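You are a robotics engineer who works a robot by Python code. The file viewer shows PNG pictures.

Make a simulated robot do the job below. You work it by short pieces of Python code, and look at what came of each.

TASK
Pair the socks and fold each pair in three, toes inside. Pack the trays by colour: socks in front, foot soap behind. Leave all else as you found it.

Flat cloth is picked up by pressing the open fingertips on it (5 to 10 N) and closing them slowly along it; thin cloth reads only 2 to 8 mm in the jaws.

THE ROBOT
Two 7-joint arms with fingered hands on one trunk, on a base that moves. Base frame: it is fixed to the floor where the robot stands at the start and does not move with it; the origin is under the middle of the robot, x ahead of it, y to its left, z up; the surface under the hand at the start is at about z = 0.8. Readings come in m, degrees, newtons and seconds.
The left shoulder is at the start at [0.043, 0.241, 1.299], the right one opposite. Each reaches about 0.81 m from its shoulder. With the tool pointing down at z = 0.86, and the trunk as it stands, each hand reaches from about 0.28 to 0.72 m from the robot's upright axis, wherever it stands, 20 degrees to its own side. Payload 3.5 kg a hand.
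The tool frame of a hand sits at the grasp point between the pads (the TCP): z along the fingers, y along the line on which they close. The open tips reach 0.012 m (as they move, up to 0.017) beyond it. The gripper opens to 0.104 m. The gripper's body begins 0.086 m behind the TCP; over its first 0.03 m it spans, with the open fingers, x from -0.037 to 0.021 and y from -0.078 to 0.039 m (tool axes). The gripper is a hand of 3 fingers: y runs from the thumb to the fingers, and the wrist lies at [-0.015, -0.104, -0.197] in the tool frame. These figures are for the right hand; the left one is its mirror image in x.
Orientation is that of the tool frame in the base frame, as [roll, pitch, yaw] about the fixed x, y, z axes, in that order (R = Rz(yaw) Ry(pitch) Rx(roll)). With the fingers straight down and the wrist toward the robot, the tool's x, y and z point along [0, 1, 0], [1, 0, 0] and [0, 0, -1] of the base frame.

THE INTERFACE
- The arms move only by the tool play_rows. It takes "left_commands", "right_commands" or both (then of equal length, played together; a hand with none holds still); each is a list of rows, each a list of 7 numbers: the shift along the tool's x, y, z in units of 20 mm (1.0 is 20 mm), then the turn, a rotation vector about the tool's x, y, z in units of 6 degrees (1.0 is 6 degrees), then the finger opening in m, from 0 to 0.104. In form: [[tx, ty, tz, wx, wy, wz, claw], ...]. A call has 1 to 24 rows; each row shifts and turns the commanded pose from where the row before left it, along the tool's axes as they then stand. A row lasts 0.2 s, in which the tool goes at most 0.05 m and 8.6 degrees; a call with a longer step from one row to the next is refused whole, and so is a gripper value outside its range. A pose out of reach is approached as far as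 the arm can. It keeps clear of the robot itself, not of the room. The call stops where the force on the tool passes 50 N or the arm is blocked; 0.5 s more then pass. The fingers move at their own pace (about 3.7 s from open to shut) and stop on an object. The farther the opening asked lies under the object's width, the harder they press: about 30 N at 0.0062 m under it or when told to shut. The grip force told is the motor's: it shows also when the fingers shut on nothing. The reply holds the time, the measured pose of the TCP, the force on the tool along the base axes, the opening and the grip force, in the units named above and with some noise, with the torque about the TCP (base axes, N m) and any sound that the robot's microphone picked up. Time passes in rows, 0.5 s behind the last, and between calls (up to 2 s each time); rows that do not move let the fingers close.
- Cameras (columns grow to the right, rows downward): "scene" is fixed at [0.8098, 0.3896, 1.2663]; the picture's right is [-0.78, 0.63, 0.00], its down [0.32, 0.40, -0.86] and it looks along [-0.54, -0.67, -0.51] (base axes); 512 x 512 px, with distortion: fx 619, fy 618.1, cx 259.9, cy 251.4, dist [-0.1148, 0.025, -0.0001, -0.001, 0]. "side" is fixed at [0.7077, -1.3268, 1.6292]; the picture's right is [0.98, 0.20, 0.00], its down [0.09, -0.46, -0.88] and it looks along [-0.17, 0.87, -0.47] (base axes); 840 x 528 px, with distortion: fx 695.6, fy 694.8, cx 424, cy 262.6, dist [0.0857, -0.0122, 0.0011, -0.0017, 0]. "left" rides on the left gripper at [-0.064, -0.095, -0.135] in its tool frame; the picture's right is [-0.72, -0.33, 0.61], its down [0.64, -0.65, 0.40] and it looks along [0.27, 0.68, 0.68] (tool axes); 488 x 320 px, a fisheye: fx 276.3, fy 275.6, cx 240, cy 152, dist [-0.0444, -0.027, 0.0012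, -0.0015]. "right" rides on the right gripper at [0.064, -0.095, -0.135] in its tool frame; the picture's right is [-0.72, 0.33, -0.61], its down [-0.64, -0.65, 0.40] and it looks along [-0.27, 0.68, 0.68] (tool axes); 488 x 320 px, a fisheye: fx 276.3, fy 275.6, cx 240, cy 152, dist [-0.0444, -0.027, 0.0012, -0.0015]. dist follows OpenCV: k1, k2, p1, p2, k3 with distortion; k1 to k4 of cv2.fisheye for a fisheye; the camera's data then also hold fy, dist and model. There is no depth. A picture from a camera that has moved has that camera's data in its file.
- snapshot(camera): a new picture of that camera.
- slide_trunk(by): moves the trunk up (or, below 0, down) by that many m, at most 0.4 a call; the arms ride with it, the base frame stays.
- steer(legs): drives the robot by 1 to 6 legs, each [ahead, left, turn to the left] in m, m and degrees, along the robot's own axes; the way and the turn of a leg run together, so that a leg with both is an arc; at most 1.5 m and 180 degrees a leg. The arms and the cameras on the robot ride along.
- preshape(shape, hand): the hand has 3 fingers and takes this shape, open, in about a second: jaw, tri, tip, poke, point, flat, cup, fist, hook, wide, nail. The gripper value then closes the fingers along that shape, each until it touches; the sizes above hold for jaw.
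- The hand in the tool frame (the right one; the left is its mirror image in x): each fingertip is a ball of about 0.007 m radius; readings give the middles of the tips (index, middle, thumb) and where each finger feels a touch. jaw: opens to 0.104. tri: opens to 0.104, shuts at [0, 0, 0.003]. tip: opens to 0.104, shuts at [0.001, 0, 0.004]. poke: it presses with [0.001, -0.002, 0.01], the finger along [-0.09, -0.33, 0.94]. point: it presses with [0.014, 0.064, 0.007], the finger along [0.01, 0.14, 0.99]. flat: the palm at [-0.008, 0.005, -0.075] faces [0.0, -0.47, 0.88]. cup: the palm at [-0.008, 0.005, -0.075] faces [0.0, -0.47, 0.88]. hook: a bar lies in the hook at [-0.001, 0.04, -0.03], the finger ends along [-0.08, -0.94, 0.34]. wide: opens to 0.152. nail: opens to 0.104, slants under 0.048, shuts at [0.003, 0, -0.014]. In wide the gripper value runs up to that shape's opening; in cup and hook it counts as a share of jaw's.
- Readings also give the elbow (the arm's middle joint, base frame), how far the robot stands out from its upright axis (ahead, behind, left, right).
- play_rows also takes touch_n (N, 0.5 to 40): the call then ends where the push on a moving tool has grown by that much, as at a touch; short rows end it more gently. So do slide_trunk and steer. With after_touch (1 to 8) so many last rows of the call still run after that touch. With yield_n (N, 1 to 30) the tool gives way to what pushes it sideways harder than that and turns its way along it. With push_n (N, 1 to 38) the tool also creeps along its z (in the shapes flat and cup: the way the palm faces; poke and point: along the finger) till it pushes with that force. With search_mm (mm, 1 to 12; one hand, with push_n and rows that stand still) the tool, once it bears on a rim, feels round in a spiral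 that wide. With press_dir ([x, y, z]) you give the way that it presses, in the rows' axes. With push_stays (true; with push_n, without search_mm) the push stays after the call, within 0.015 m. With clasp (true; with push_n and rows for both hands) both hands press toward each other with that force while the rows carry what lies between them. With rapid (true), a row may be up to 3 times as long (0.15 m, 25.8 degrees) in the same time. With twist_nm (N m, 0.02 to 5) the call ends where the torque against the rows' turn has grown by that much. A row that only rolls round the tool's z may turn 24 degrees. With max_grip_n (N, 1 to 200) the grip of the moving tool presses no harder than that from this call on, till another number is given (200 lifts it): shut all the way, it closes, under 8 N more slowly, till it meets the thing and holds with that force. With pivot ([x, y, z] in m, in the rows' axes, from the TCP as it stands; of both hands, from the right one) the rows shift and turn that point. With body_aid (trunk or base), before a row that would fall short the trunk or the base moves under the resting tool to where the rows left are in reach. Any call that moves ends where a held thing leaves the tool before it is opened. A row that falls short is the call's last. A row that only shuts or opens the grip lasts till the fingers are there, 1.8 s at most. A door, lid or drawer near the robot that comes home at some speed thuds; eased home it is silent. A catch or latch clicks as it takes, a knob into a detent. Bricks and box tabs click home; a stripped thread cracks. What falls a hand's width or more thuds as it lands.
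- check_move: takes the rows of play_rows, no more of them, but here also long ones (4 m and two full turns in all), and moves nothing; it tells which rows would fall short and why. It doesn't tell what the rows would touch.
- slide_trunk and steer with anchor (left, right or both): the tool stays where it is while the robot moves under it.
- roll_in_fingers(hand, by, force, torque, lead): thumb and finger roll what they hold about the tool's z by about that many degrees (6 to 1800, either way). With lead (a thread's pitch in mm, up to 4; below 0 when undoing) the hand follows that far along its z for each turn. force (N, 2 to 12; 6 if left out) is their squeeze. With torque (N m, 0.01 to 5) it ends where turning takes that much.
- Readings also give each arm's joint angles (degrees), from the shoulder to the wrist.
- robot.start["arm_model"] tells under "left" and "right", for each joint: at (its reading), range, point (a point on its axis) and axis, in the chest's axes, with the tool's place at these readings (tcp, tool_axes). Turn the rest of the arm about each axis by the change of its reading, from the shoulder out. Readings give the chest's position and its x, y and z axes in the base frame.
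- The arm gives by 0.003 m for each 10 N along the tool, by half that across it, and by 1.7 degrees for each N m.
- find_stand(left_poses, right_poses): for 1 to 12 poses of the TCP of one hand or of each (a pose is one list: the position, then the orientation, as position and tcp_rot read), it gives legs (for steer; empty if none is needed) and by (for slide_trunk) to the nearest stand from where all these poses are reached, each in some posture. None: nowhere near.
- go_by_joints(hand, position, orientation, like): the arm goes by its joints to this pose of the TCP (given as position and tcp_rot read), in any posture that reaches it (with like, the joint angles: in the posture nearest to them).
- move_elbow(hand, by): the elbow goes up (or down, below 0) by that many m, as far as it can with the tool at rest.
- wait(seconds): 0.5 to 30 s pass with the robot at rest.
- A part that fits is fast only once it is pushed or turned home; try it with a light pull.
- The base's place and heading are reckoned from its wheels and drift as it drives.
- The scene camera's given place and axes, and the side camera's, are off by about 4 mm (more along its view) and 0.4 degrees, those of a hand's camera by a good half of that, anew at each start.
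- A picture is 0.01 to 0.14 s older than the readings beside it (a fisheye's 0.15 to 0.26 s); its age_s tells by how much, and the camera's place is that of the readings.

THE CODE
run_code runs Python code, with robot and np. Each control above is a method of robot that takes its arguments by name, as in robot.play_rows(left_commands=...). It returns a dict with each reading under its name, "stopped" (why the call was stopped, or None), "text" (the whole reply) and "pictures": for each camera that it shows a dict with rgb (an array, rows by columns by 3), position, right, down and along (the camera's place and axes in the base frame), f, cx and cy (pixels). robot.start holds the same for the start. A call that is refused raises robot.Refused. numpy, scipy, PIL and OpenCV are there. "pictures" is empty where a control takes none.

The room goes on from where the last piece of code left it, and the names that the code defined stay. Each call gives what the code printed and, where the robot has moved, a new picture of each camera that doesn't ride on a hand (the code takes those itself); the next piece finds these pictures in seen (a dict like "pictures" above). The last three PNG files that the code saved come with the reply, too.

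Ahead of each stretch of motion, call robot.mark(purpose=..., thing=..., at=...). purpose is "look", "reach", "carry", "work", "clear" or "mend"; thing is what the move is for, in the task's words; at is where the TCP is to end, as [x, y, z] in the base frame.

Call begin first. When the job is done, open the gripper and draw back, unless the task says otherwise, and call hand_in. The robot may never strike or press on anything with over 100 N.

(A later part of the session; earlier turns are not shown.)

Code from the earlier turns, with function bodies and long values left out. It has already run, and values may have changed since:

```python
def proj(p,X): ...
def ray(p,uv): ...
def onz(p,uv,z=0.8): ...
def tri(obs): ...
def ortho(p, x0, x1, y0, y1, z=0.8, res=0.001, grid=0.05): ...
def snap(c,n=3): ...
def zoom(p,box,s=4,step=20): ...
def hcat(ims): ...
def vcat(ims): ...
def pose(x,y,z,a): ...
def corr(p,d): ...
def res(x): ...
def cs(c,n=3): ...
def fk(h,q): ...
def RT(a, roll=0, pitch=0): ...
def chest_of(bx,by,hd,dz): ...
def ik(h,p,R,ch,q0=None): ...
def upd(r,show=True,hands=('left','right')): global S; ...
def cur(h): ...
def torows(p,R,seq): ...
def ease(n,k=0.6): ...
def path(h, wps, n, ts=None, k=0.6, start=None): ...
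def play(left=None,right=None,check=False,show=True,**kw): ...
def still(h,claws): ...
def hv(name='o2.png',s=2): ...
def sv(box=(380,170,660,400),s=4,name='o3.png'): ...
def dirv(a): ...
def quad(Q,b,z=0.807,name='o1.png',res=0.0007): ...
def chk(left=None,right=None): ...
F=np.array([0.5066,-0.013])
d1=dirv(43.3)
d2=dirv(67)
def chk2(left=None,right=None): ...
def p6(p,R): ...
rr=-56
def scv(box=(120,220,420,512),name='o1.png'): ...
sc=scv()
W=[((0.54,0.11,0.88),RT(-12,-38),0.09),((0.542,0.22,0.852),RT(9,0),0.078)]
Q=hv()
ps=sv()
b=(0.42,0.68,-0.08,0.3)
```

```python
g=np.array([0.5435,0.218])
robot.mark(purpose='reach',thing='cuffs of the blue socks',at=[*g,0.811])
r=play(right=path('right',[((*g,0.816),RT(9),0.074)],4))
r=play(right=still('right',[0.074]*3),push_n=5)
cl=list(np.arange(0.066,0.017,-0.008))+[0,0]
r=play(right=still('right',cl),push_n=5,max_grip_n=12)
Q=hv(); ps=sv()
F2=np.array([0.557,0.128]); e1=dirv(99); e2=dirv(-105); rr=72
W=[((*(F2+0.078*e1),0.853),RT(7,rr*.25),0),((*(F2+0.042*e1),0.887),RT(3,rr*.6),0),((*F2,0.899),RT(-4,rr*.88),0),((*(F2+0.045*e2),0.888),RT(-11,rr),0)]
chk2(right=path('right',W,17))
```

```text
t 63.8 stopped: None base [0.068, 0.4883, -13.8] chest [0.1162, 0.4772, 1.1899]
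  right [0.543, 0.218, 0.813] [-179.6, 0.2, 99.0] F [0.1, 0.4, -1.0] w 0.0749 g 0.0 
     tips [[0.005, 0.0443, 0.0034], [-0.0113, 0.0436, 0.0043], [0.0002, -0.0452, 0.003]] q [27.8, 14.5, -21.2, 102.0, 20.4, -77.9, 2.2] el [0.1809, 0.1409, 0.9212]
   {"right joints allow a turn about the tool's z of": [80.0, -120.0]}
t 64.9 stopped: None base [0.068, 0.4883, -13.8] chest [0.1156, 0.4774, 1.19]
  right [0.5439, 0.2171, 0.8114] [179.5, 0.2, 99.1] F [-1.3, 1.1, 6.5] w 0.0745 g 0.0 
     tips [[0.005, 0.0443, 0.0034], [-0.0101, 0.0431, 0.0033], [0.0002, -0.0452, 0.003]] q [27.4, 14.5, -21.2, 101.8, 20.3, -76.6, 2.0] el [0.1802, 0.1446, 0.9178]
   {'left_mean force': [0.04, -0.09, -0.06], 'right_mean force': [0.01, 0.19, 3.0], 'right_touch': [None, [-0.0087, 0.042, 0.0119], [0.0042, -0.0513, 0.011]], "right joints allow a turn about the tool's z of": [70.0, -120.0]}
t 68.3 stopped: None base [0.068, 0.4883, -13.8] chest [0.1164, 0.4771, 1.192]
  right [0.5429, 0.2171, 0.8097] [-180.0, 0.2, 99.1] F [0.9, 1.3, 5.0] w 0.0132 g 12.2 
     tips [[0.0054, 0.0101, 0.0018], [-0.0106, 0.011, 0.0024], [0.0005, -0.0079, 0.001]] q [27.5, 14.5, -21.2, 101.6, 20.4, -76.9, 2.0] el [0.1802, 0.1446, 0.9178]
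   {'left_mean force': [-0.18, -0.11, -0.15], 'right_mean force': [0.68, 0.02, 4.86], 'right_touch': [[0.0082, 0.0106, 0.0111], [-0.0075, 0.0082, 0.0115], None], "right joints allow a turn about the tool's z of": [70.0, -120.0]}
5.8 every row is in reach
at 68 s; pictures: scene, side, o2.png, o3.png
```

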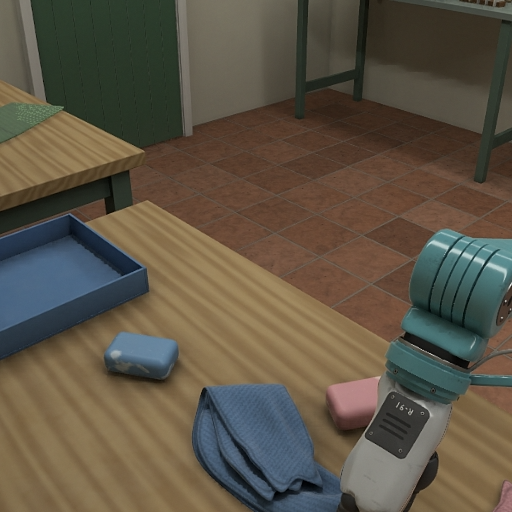

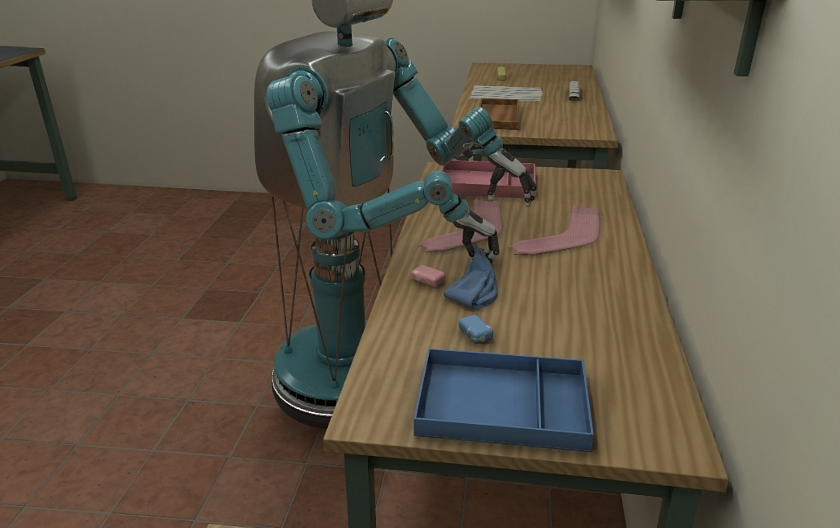

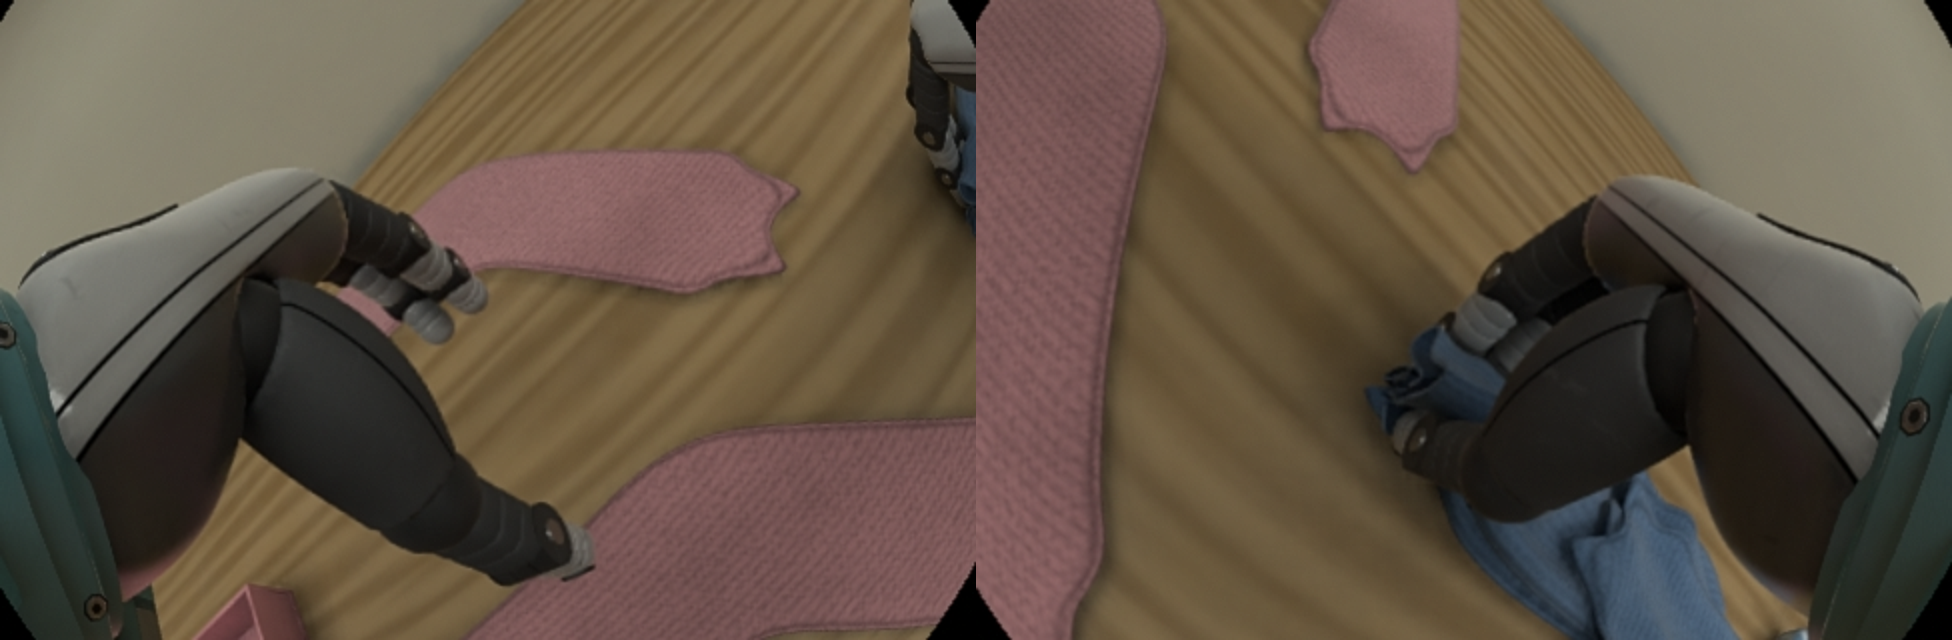

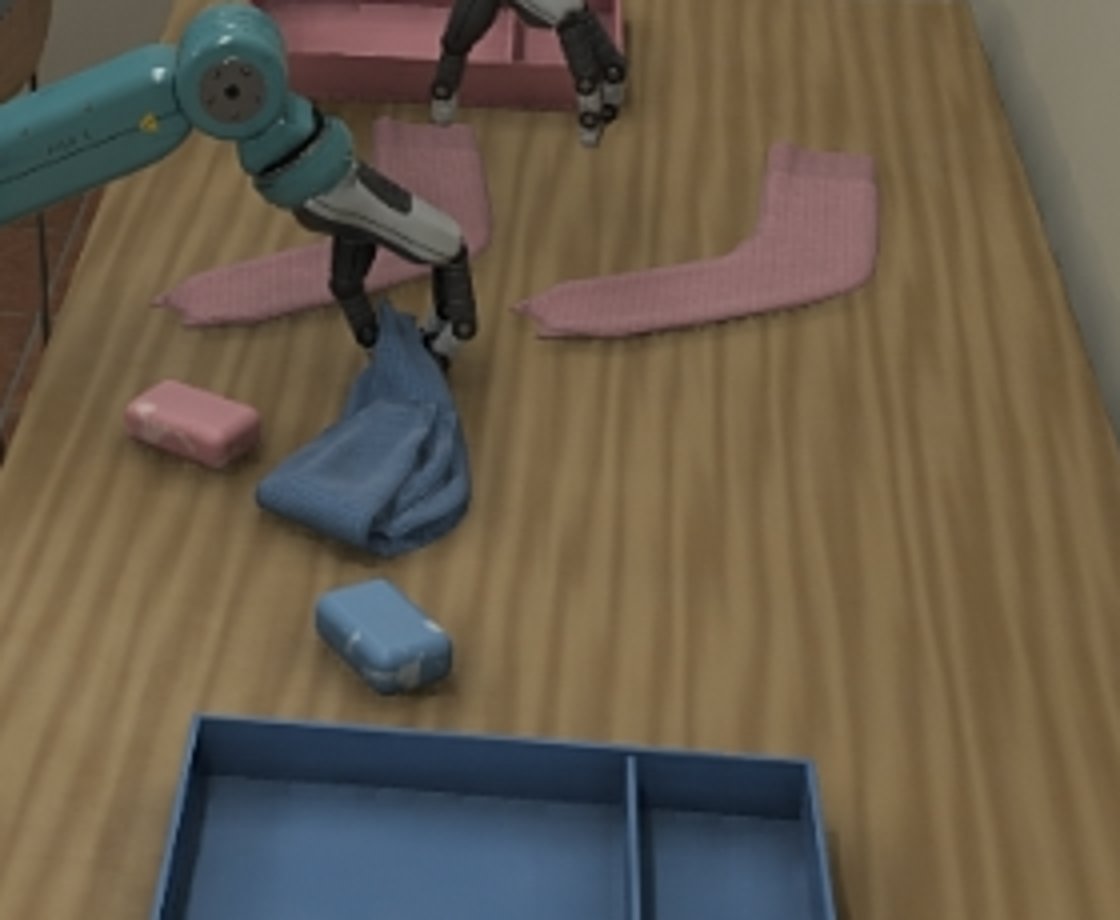

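```python
robot.mark(purpose='work',thing='cuffs of the blue socks',at=[*(F2+0.085*e2),0.868])
r=play(right=path('right',W,17))
Q=hv(); ps=sv(); sc=scv()
```

```text
t 72.1 stopped: None base [0.068, 0.4883, -13.8] chest [0.1167, 0.4767, 1.1919]
  right [0.5454, 0.0826, 0.8857] [-179.8, -72.0, 78.7] F [-0.4, -0.5, 0.3] w 0.0077 g 11.5 
     tips [[0.0058, 0.0091, 0.004], [-0.0105, 0.0104, 0.0038], [0.0015, -0.0078, 0.0024]] q [34.8, 17.8, 22.0, 61.5, 80.0, -83.1, -6.2] el [0.1994, 0.1029, 0.9481]
   {"right joints allow a turn about the tool's z of": [110.0, -30.0]}
at 72 s; pictures: scene, side, o2.png, o3.png, o1.png
```

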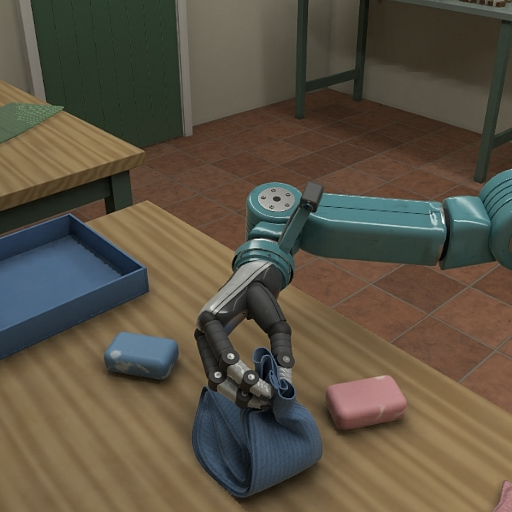

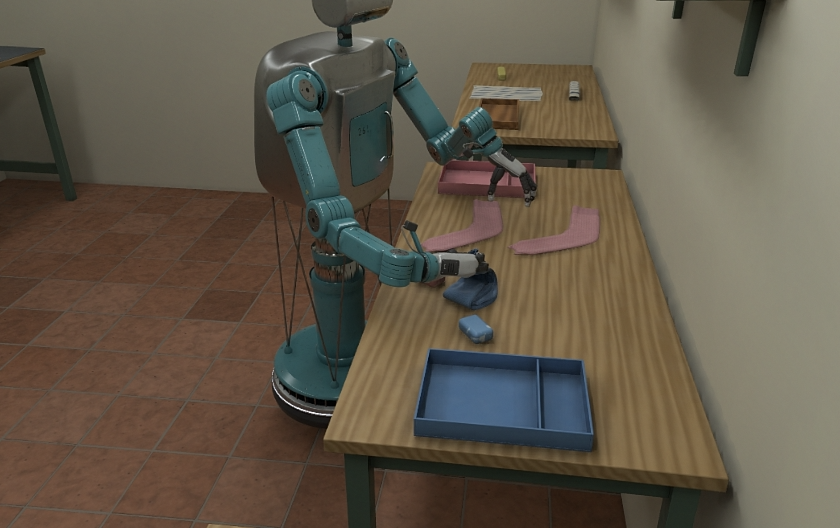

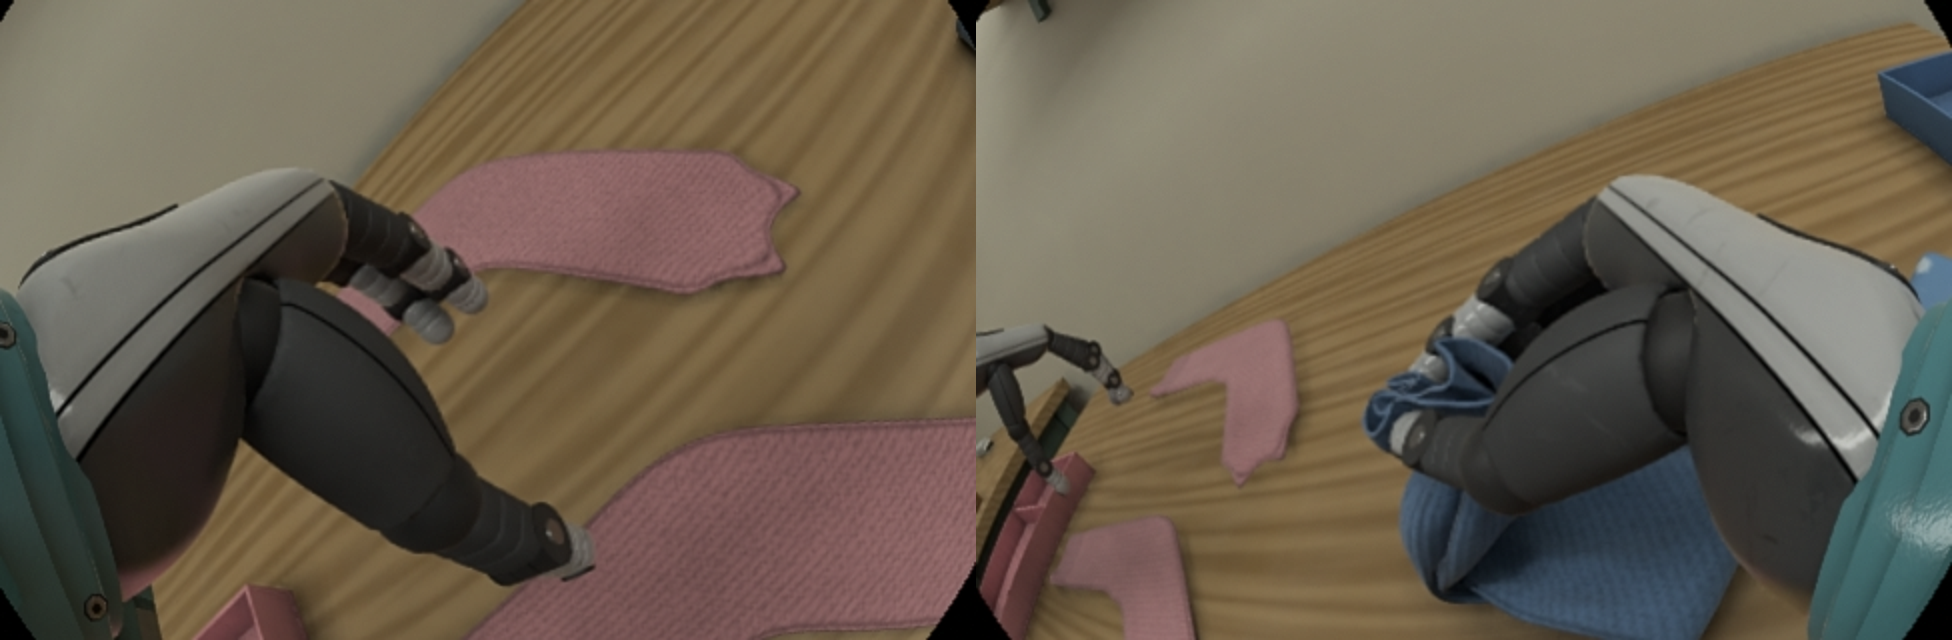

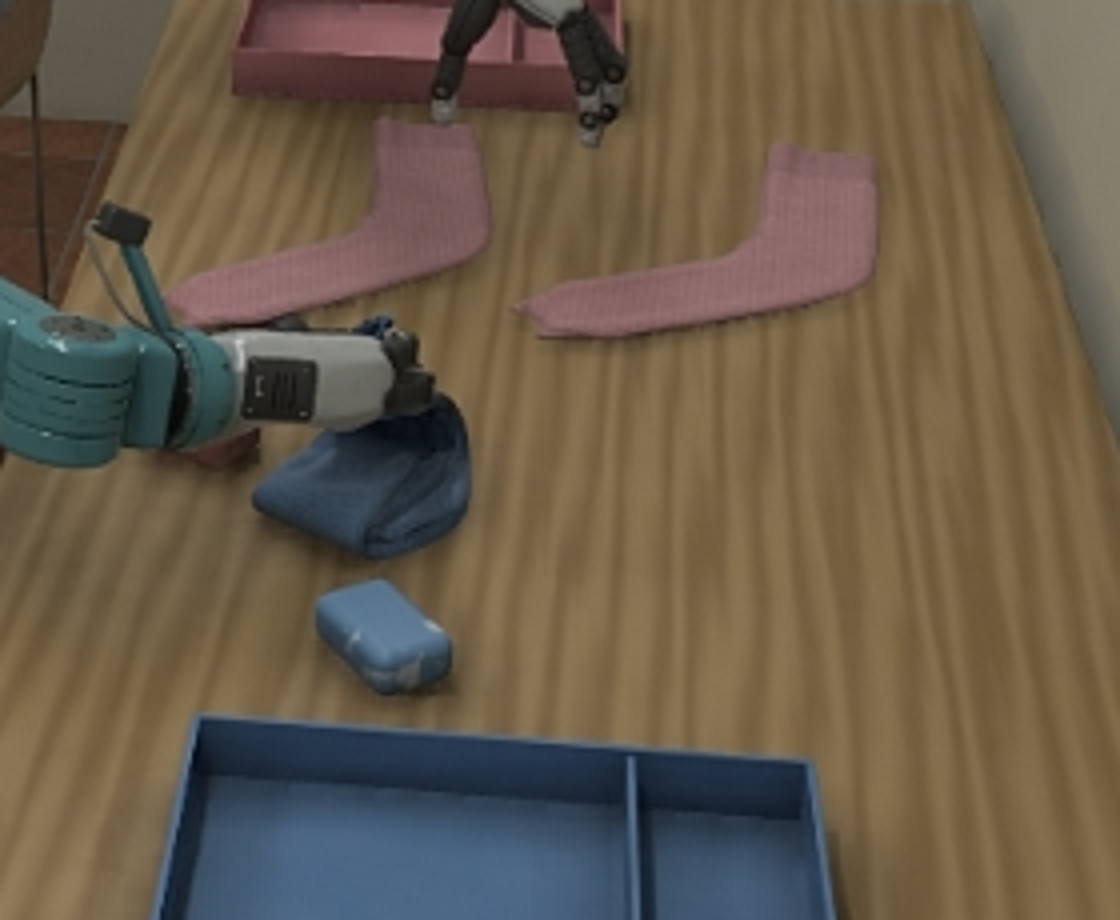

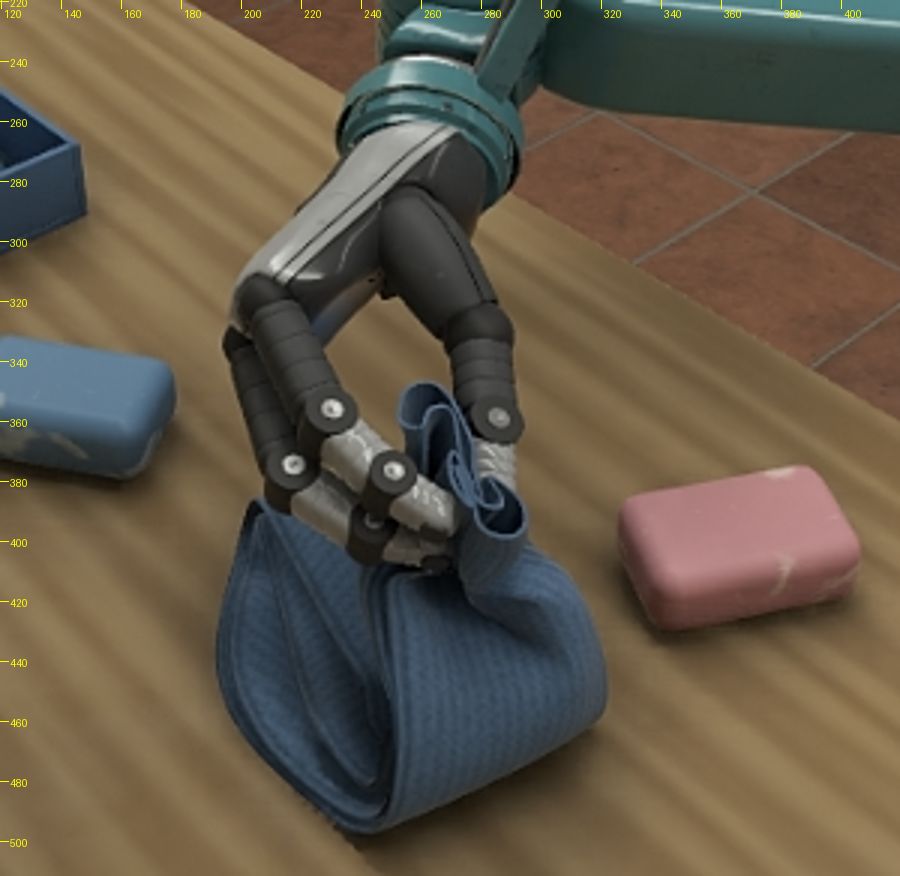

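```python
print(onz(sc,[(245,496),(321,458)],0.812).round(3))
W=[((*(F2+0.078*e2),0.868),RT(-15,75),0)]
r=play(right=path('right',W,5))
Q=hv(); ps=sv(); sc=scv()
```

```text
[[0.598 0.114 0.812]
 [0.517 0.124 0.812]]
t 73.4 stopped: None base [0.068, 0.4883, -13.8] chest [0.1167, 0.4767, 1.1919]
  right [0.5377, 0.0547, 0.8675] [180.0, -74.7, 75.3] F [0.4, -0.1, -0.2] w 0.0077 g 11.8 
     tips [[0.0058, 0.0091, 0.004], [-0.0105, 0.0104, 0.0038], [0.0015, -0.0078, 0.0024]] q [35.5, 19.7, 25.2, 53.1, 82.5, -82.5, -11.5] el [0.1942, 0.091, 0.9513]
   {"right joints allow a turn about the tool's z of": [100.0, -20.0]}
at 74 s; pictures: scene, side, o2.png, o3.png, o1.png
```

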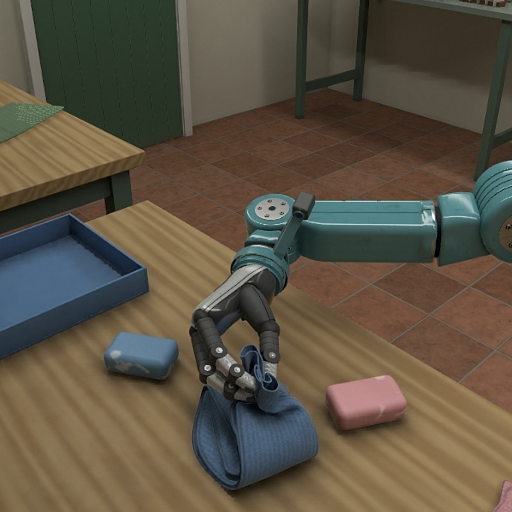

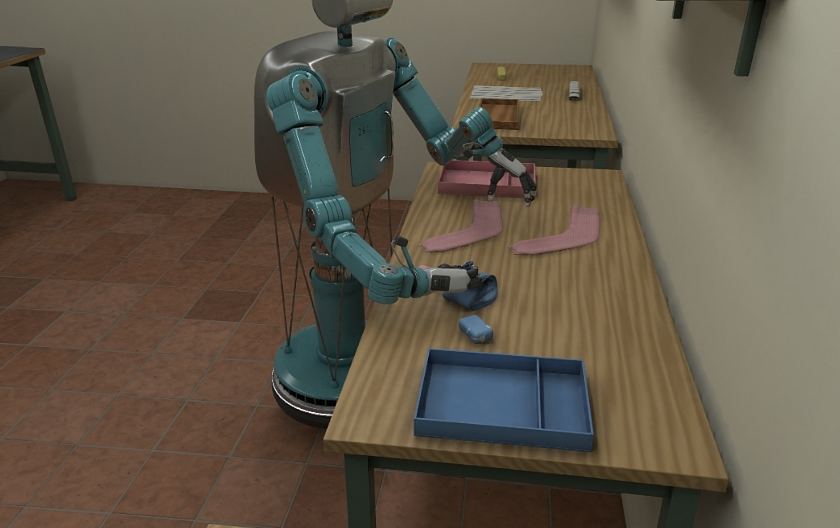

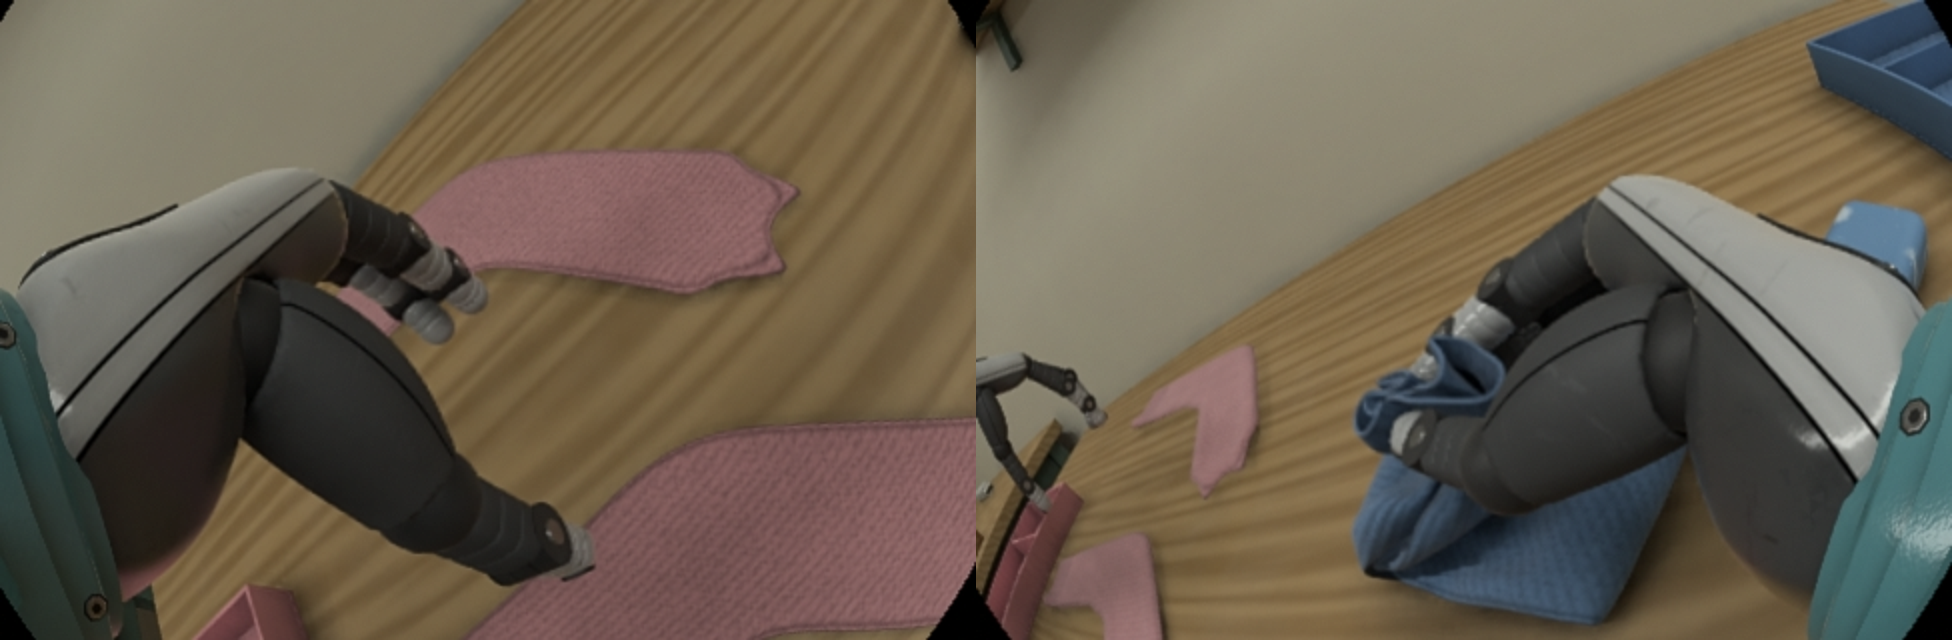

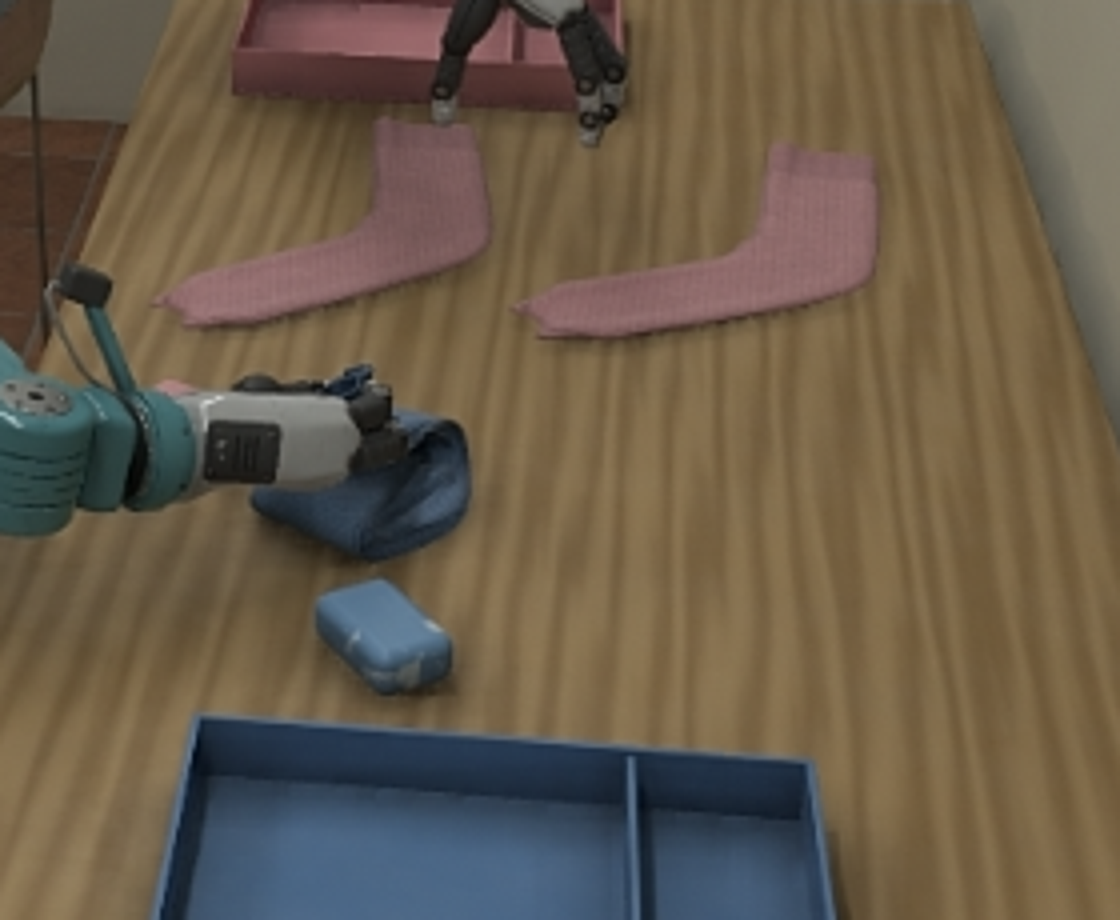

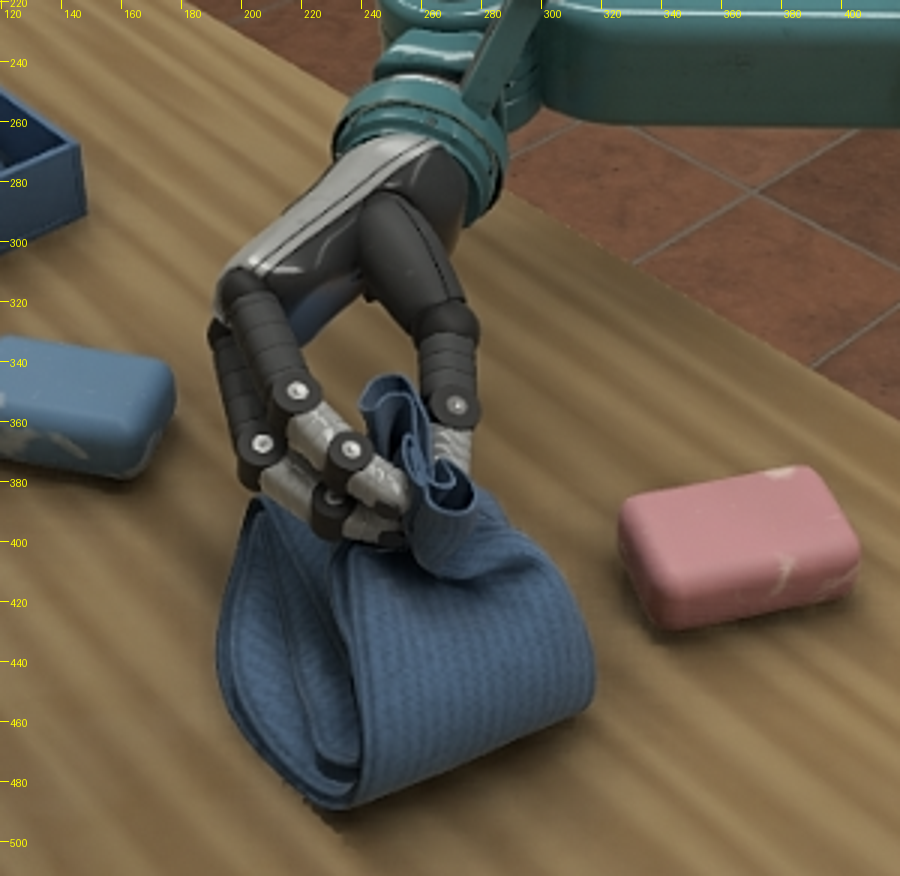

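```python
robot.mark(purpose='clear',thing='cuffs of the blue socks',at=[*(F2+0.078*e2),0.857])
pp=(*(F2+0.078*e2),0.857)
seq=path('right',[(pp,RT(-15,73),0)],3)+[(pp,RT(-15,73),c) for c in (0.03,0.1)]
r=play(right=seq)
Q=hv(); ps=sv(); sc=scv()
```

```text
t 76.8 stopped: None base [0.068, 0.4883, -13.8] chest [0.1168, 0.4767, 1.1919]
  right [0.5362, 0.052, 0.8581] [-179.3, -73.1, 74.2] F [0.3, 0.3, 0.3] w 0.0949 g 0.1 
     tips [[0.0064, 0.0569, 0.0032], [-0.0107, 0.0571, 0.004], [-0.0006, -0.0582, 0.0013]] q [35.2, 19.8, 24.9, 52.4, 81.7, -81.5, -13.0] el [0.1956, 0.0901, 0.9512]
   {'left_mean force': [-0.04, -0.03, -0.05], 'right_mean force': [-0.03, 0.01, 0.17], "right joints allow a turn about the tool's z of": [100.0, -20.0]}
at 77 s; pictures: scene, side, o2.png, o3.png, o1.png
```

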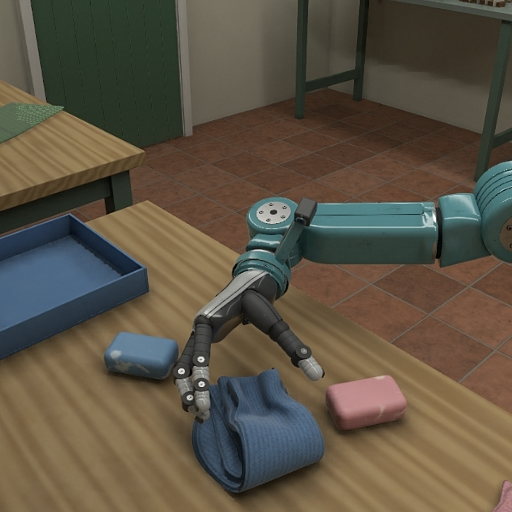

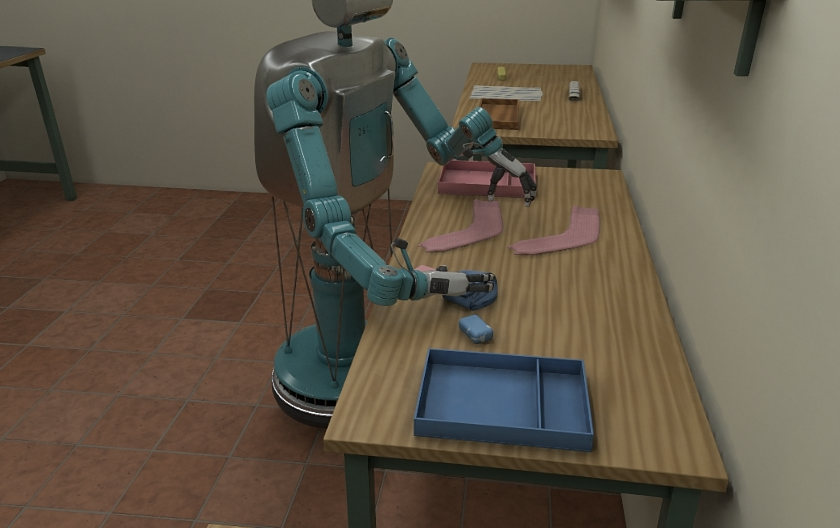

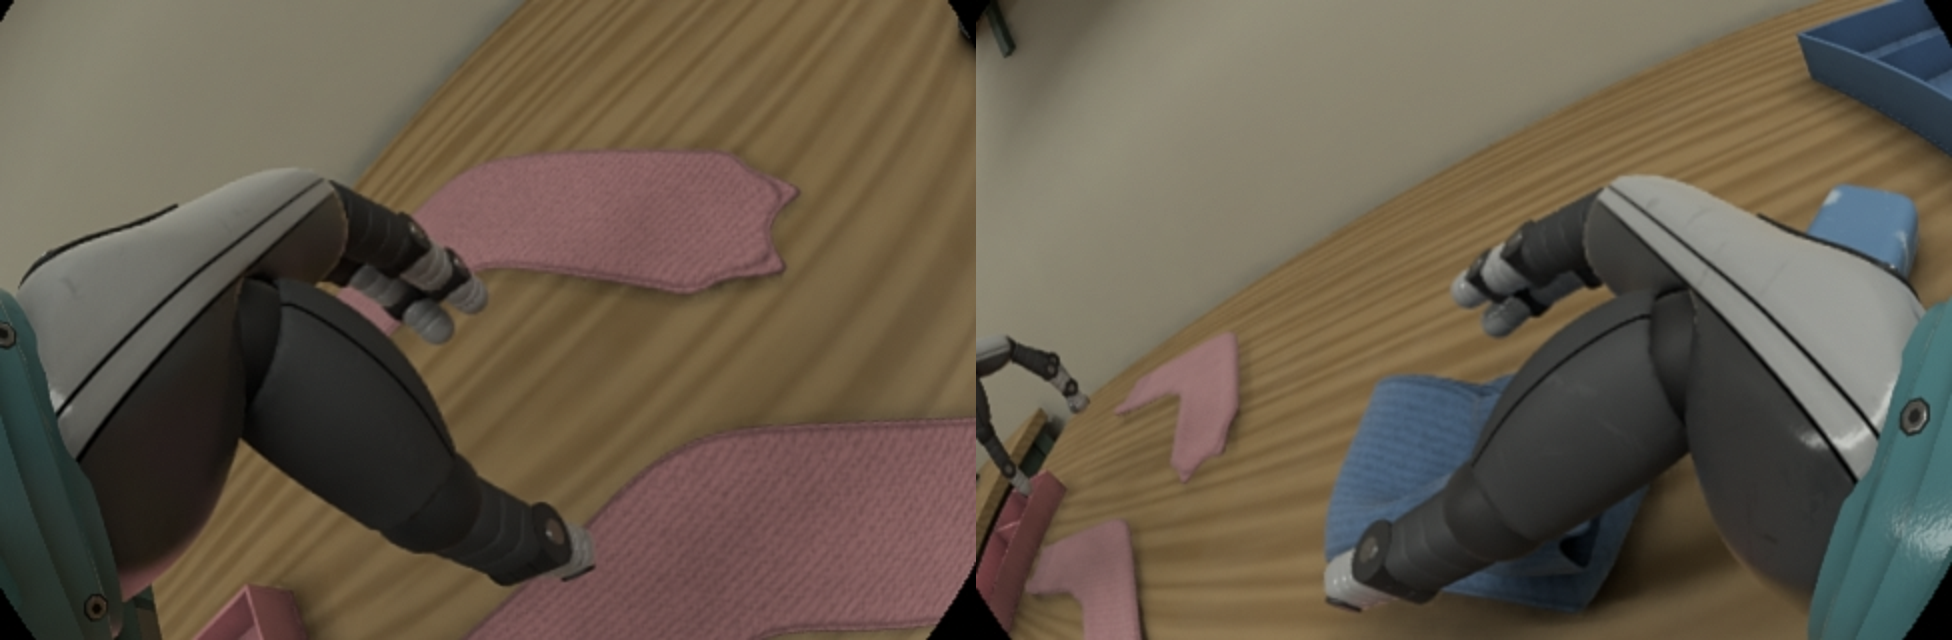

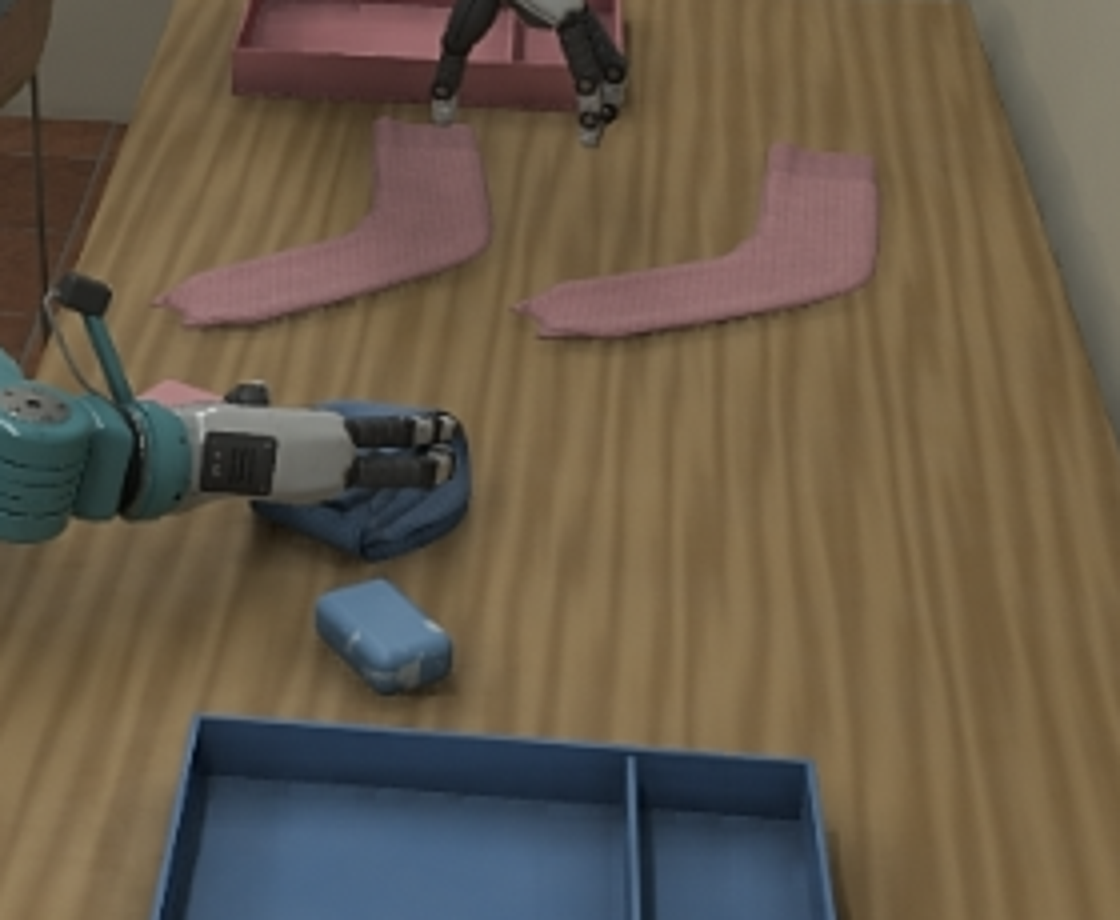

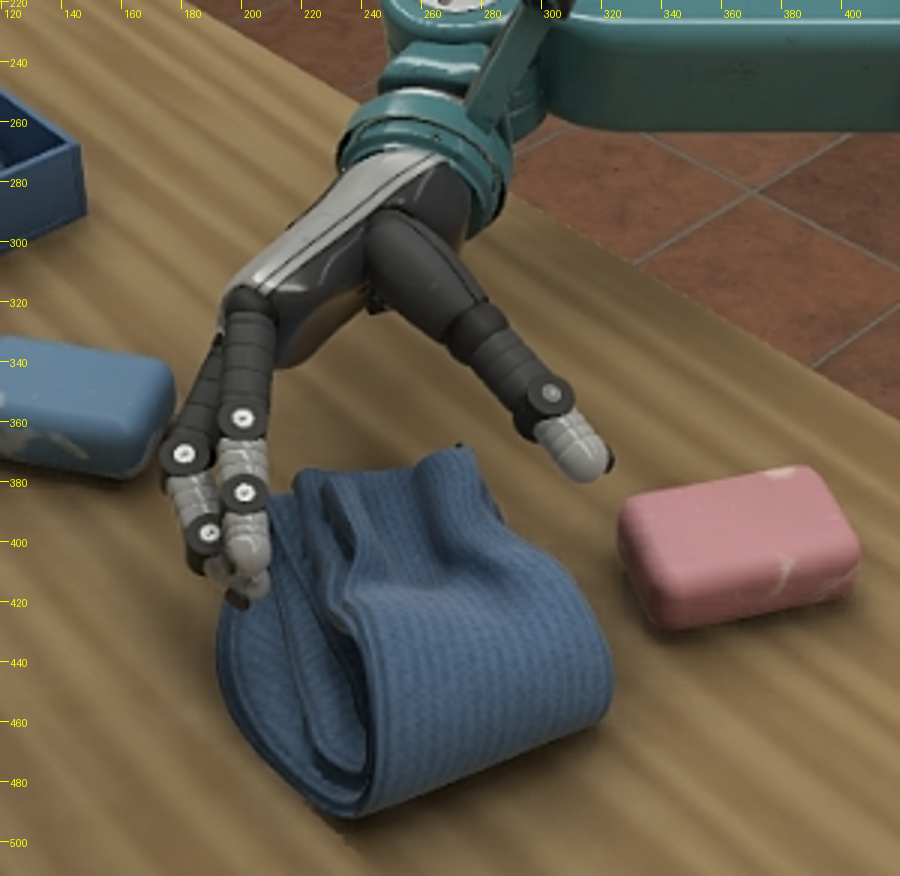

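```python
robot.mark(purpose='reach',thing='far pink sock',at=[0.808,0.59,0.813])
n=17
Rp=path('right',[((0.54,0.06,0.905),RT(-8,58),0.1),((0.657,0.33,0.885),RT(33,0),0.036)],n,[0.22,1],k=0.4)
Lp=path('left',[((0.808,0.59,0.885),RT(-2),0.04)],n)
chk2(Lp,Rp)
r=play(Lp,Rp)
Q=hv(); P4=Q; sc=scv(name='o3.png')
b=(0.34,0.9,0.2,0.7)
hcat([ortho(Q[c],*b,z=0.805,res=0.0007) for c in ['left','right']]).save('o1.png')
```

```text
6.3 every row is in reach
t 80.9 stopped: None base [0.068, 0.4883, -13.8] chest [0.1166, 0.4768, 1.1923]
  left [0.8088, 0.5891, 0.8858] [-179.9, -0.1, 87.7] F [0.2, 0.2, 0.0] w 0.041 g 0.0 
     tips [[-0.0062, 0.0265, 0.0032], [0.0105, 0.0283, 0.0041], [-0.0002, -0.0276, 0.0035]] q [61.5, 19.4, -30.1, 60.8, 19.4, -71.2, 27.7] el [0.4552, 0.7272, 1.0347]
  right [0.66, 0.3305, 0.8864] [179.8, 0.0, 123.0] F [-0.4, -0.1, 0.8] w 0.0362 g 0.0 
     tips [[0.0056, 0.023, 0.0048], [-0.0112, 0.0246, 0.0039], [0.0002, -0.0238, 0.002]] q [60.2, 4.0, -39.6, 67.5, 41.5, -71.3, -11.2] el [0.3212, 0.1745, 1.0202]
   {"left joints allow a turn about the tool's z of": [50.0, -50.0], "right joints allow a turn about the tool's z of": [100.0, -40.0]}
at 81 s; pictures: scene, side, o2.png, o3.png, o1.png
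```

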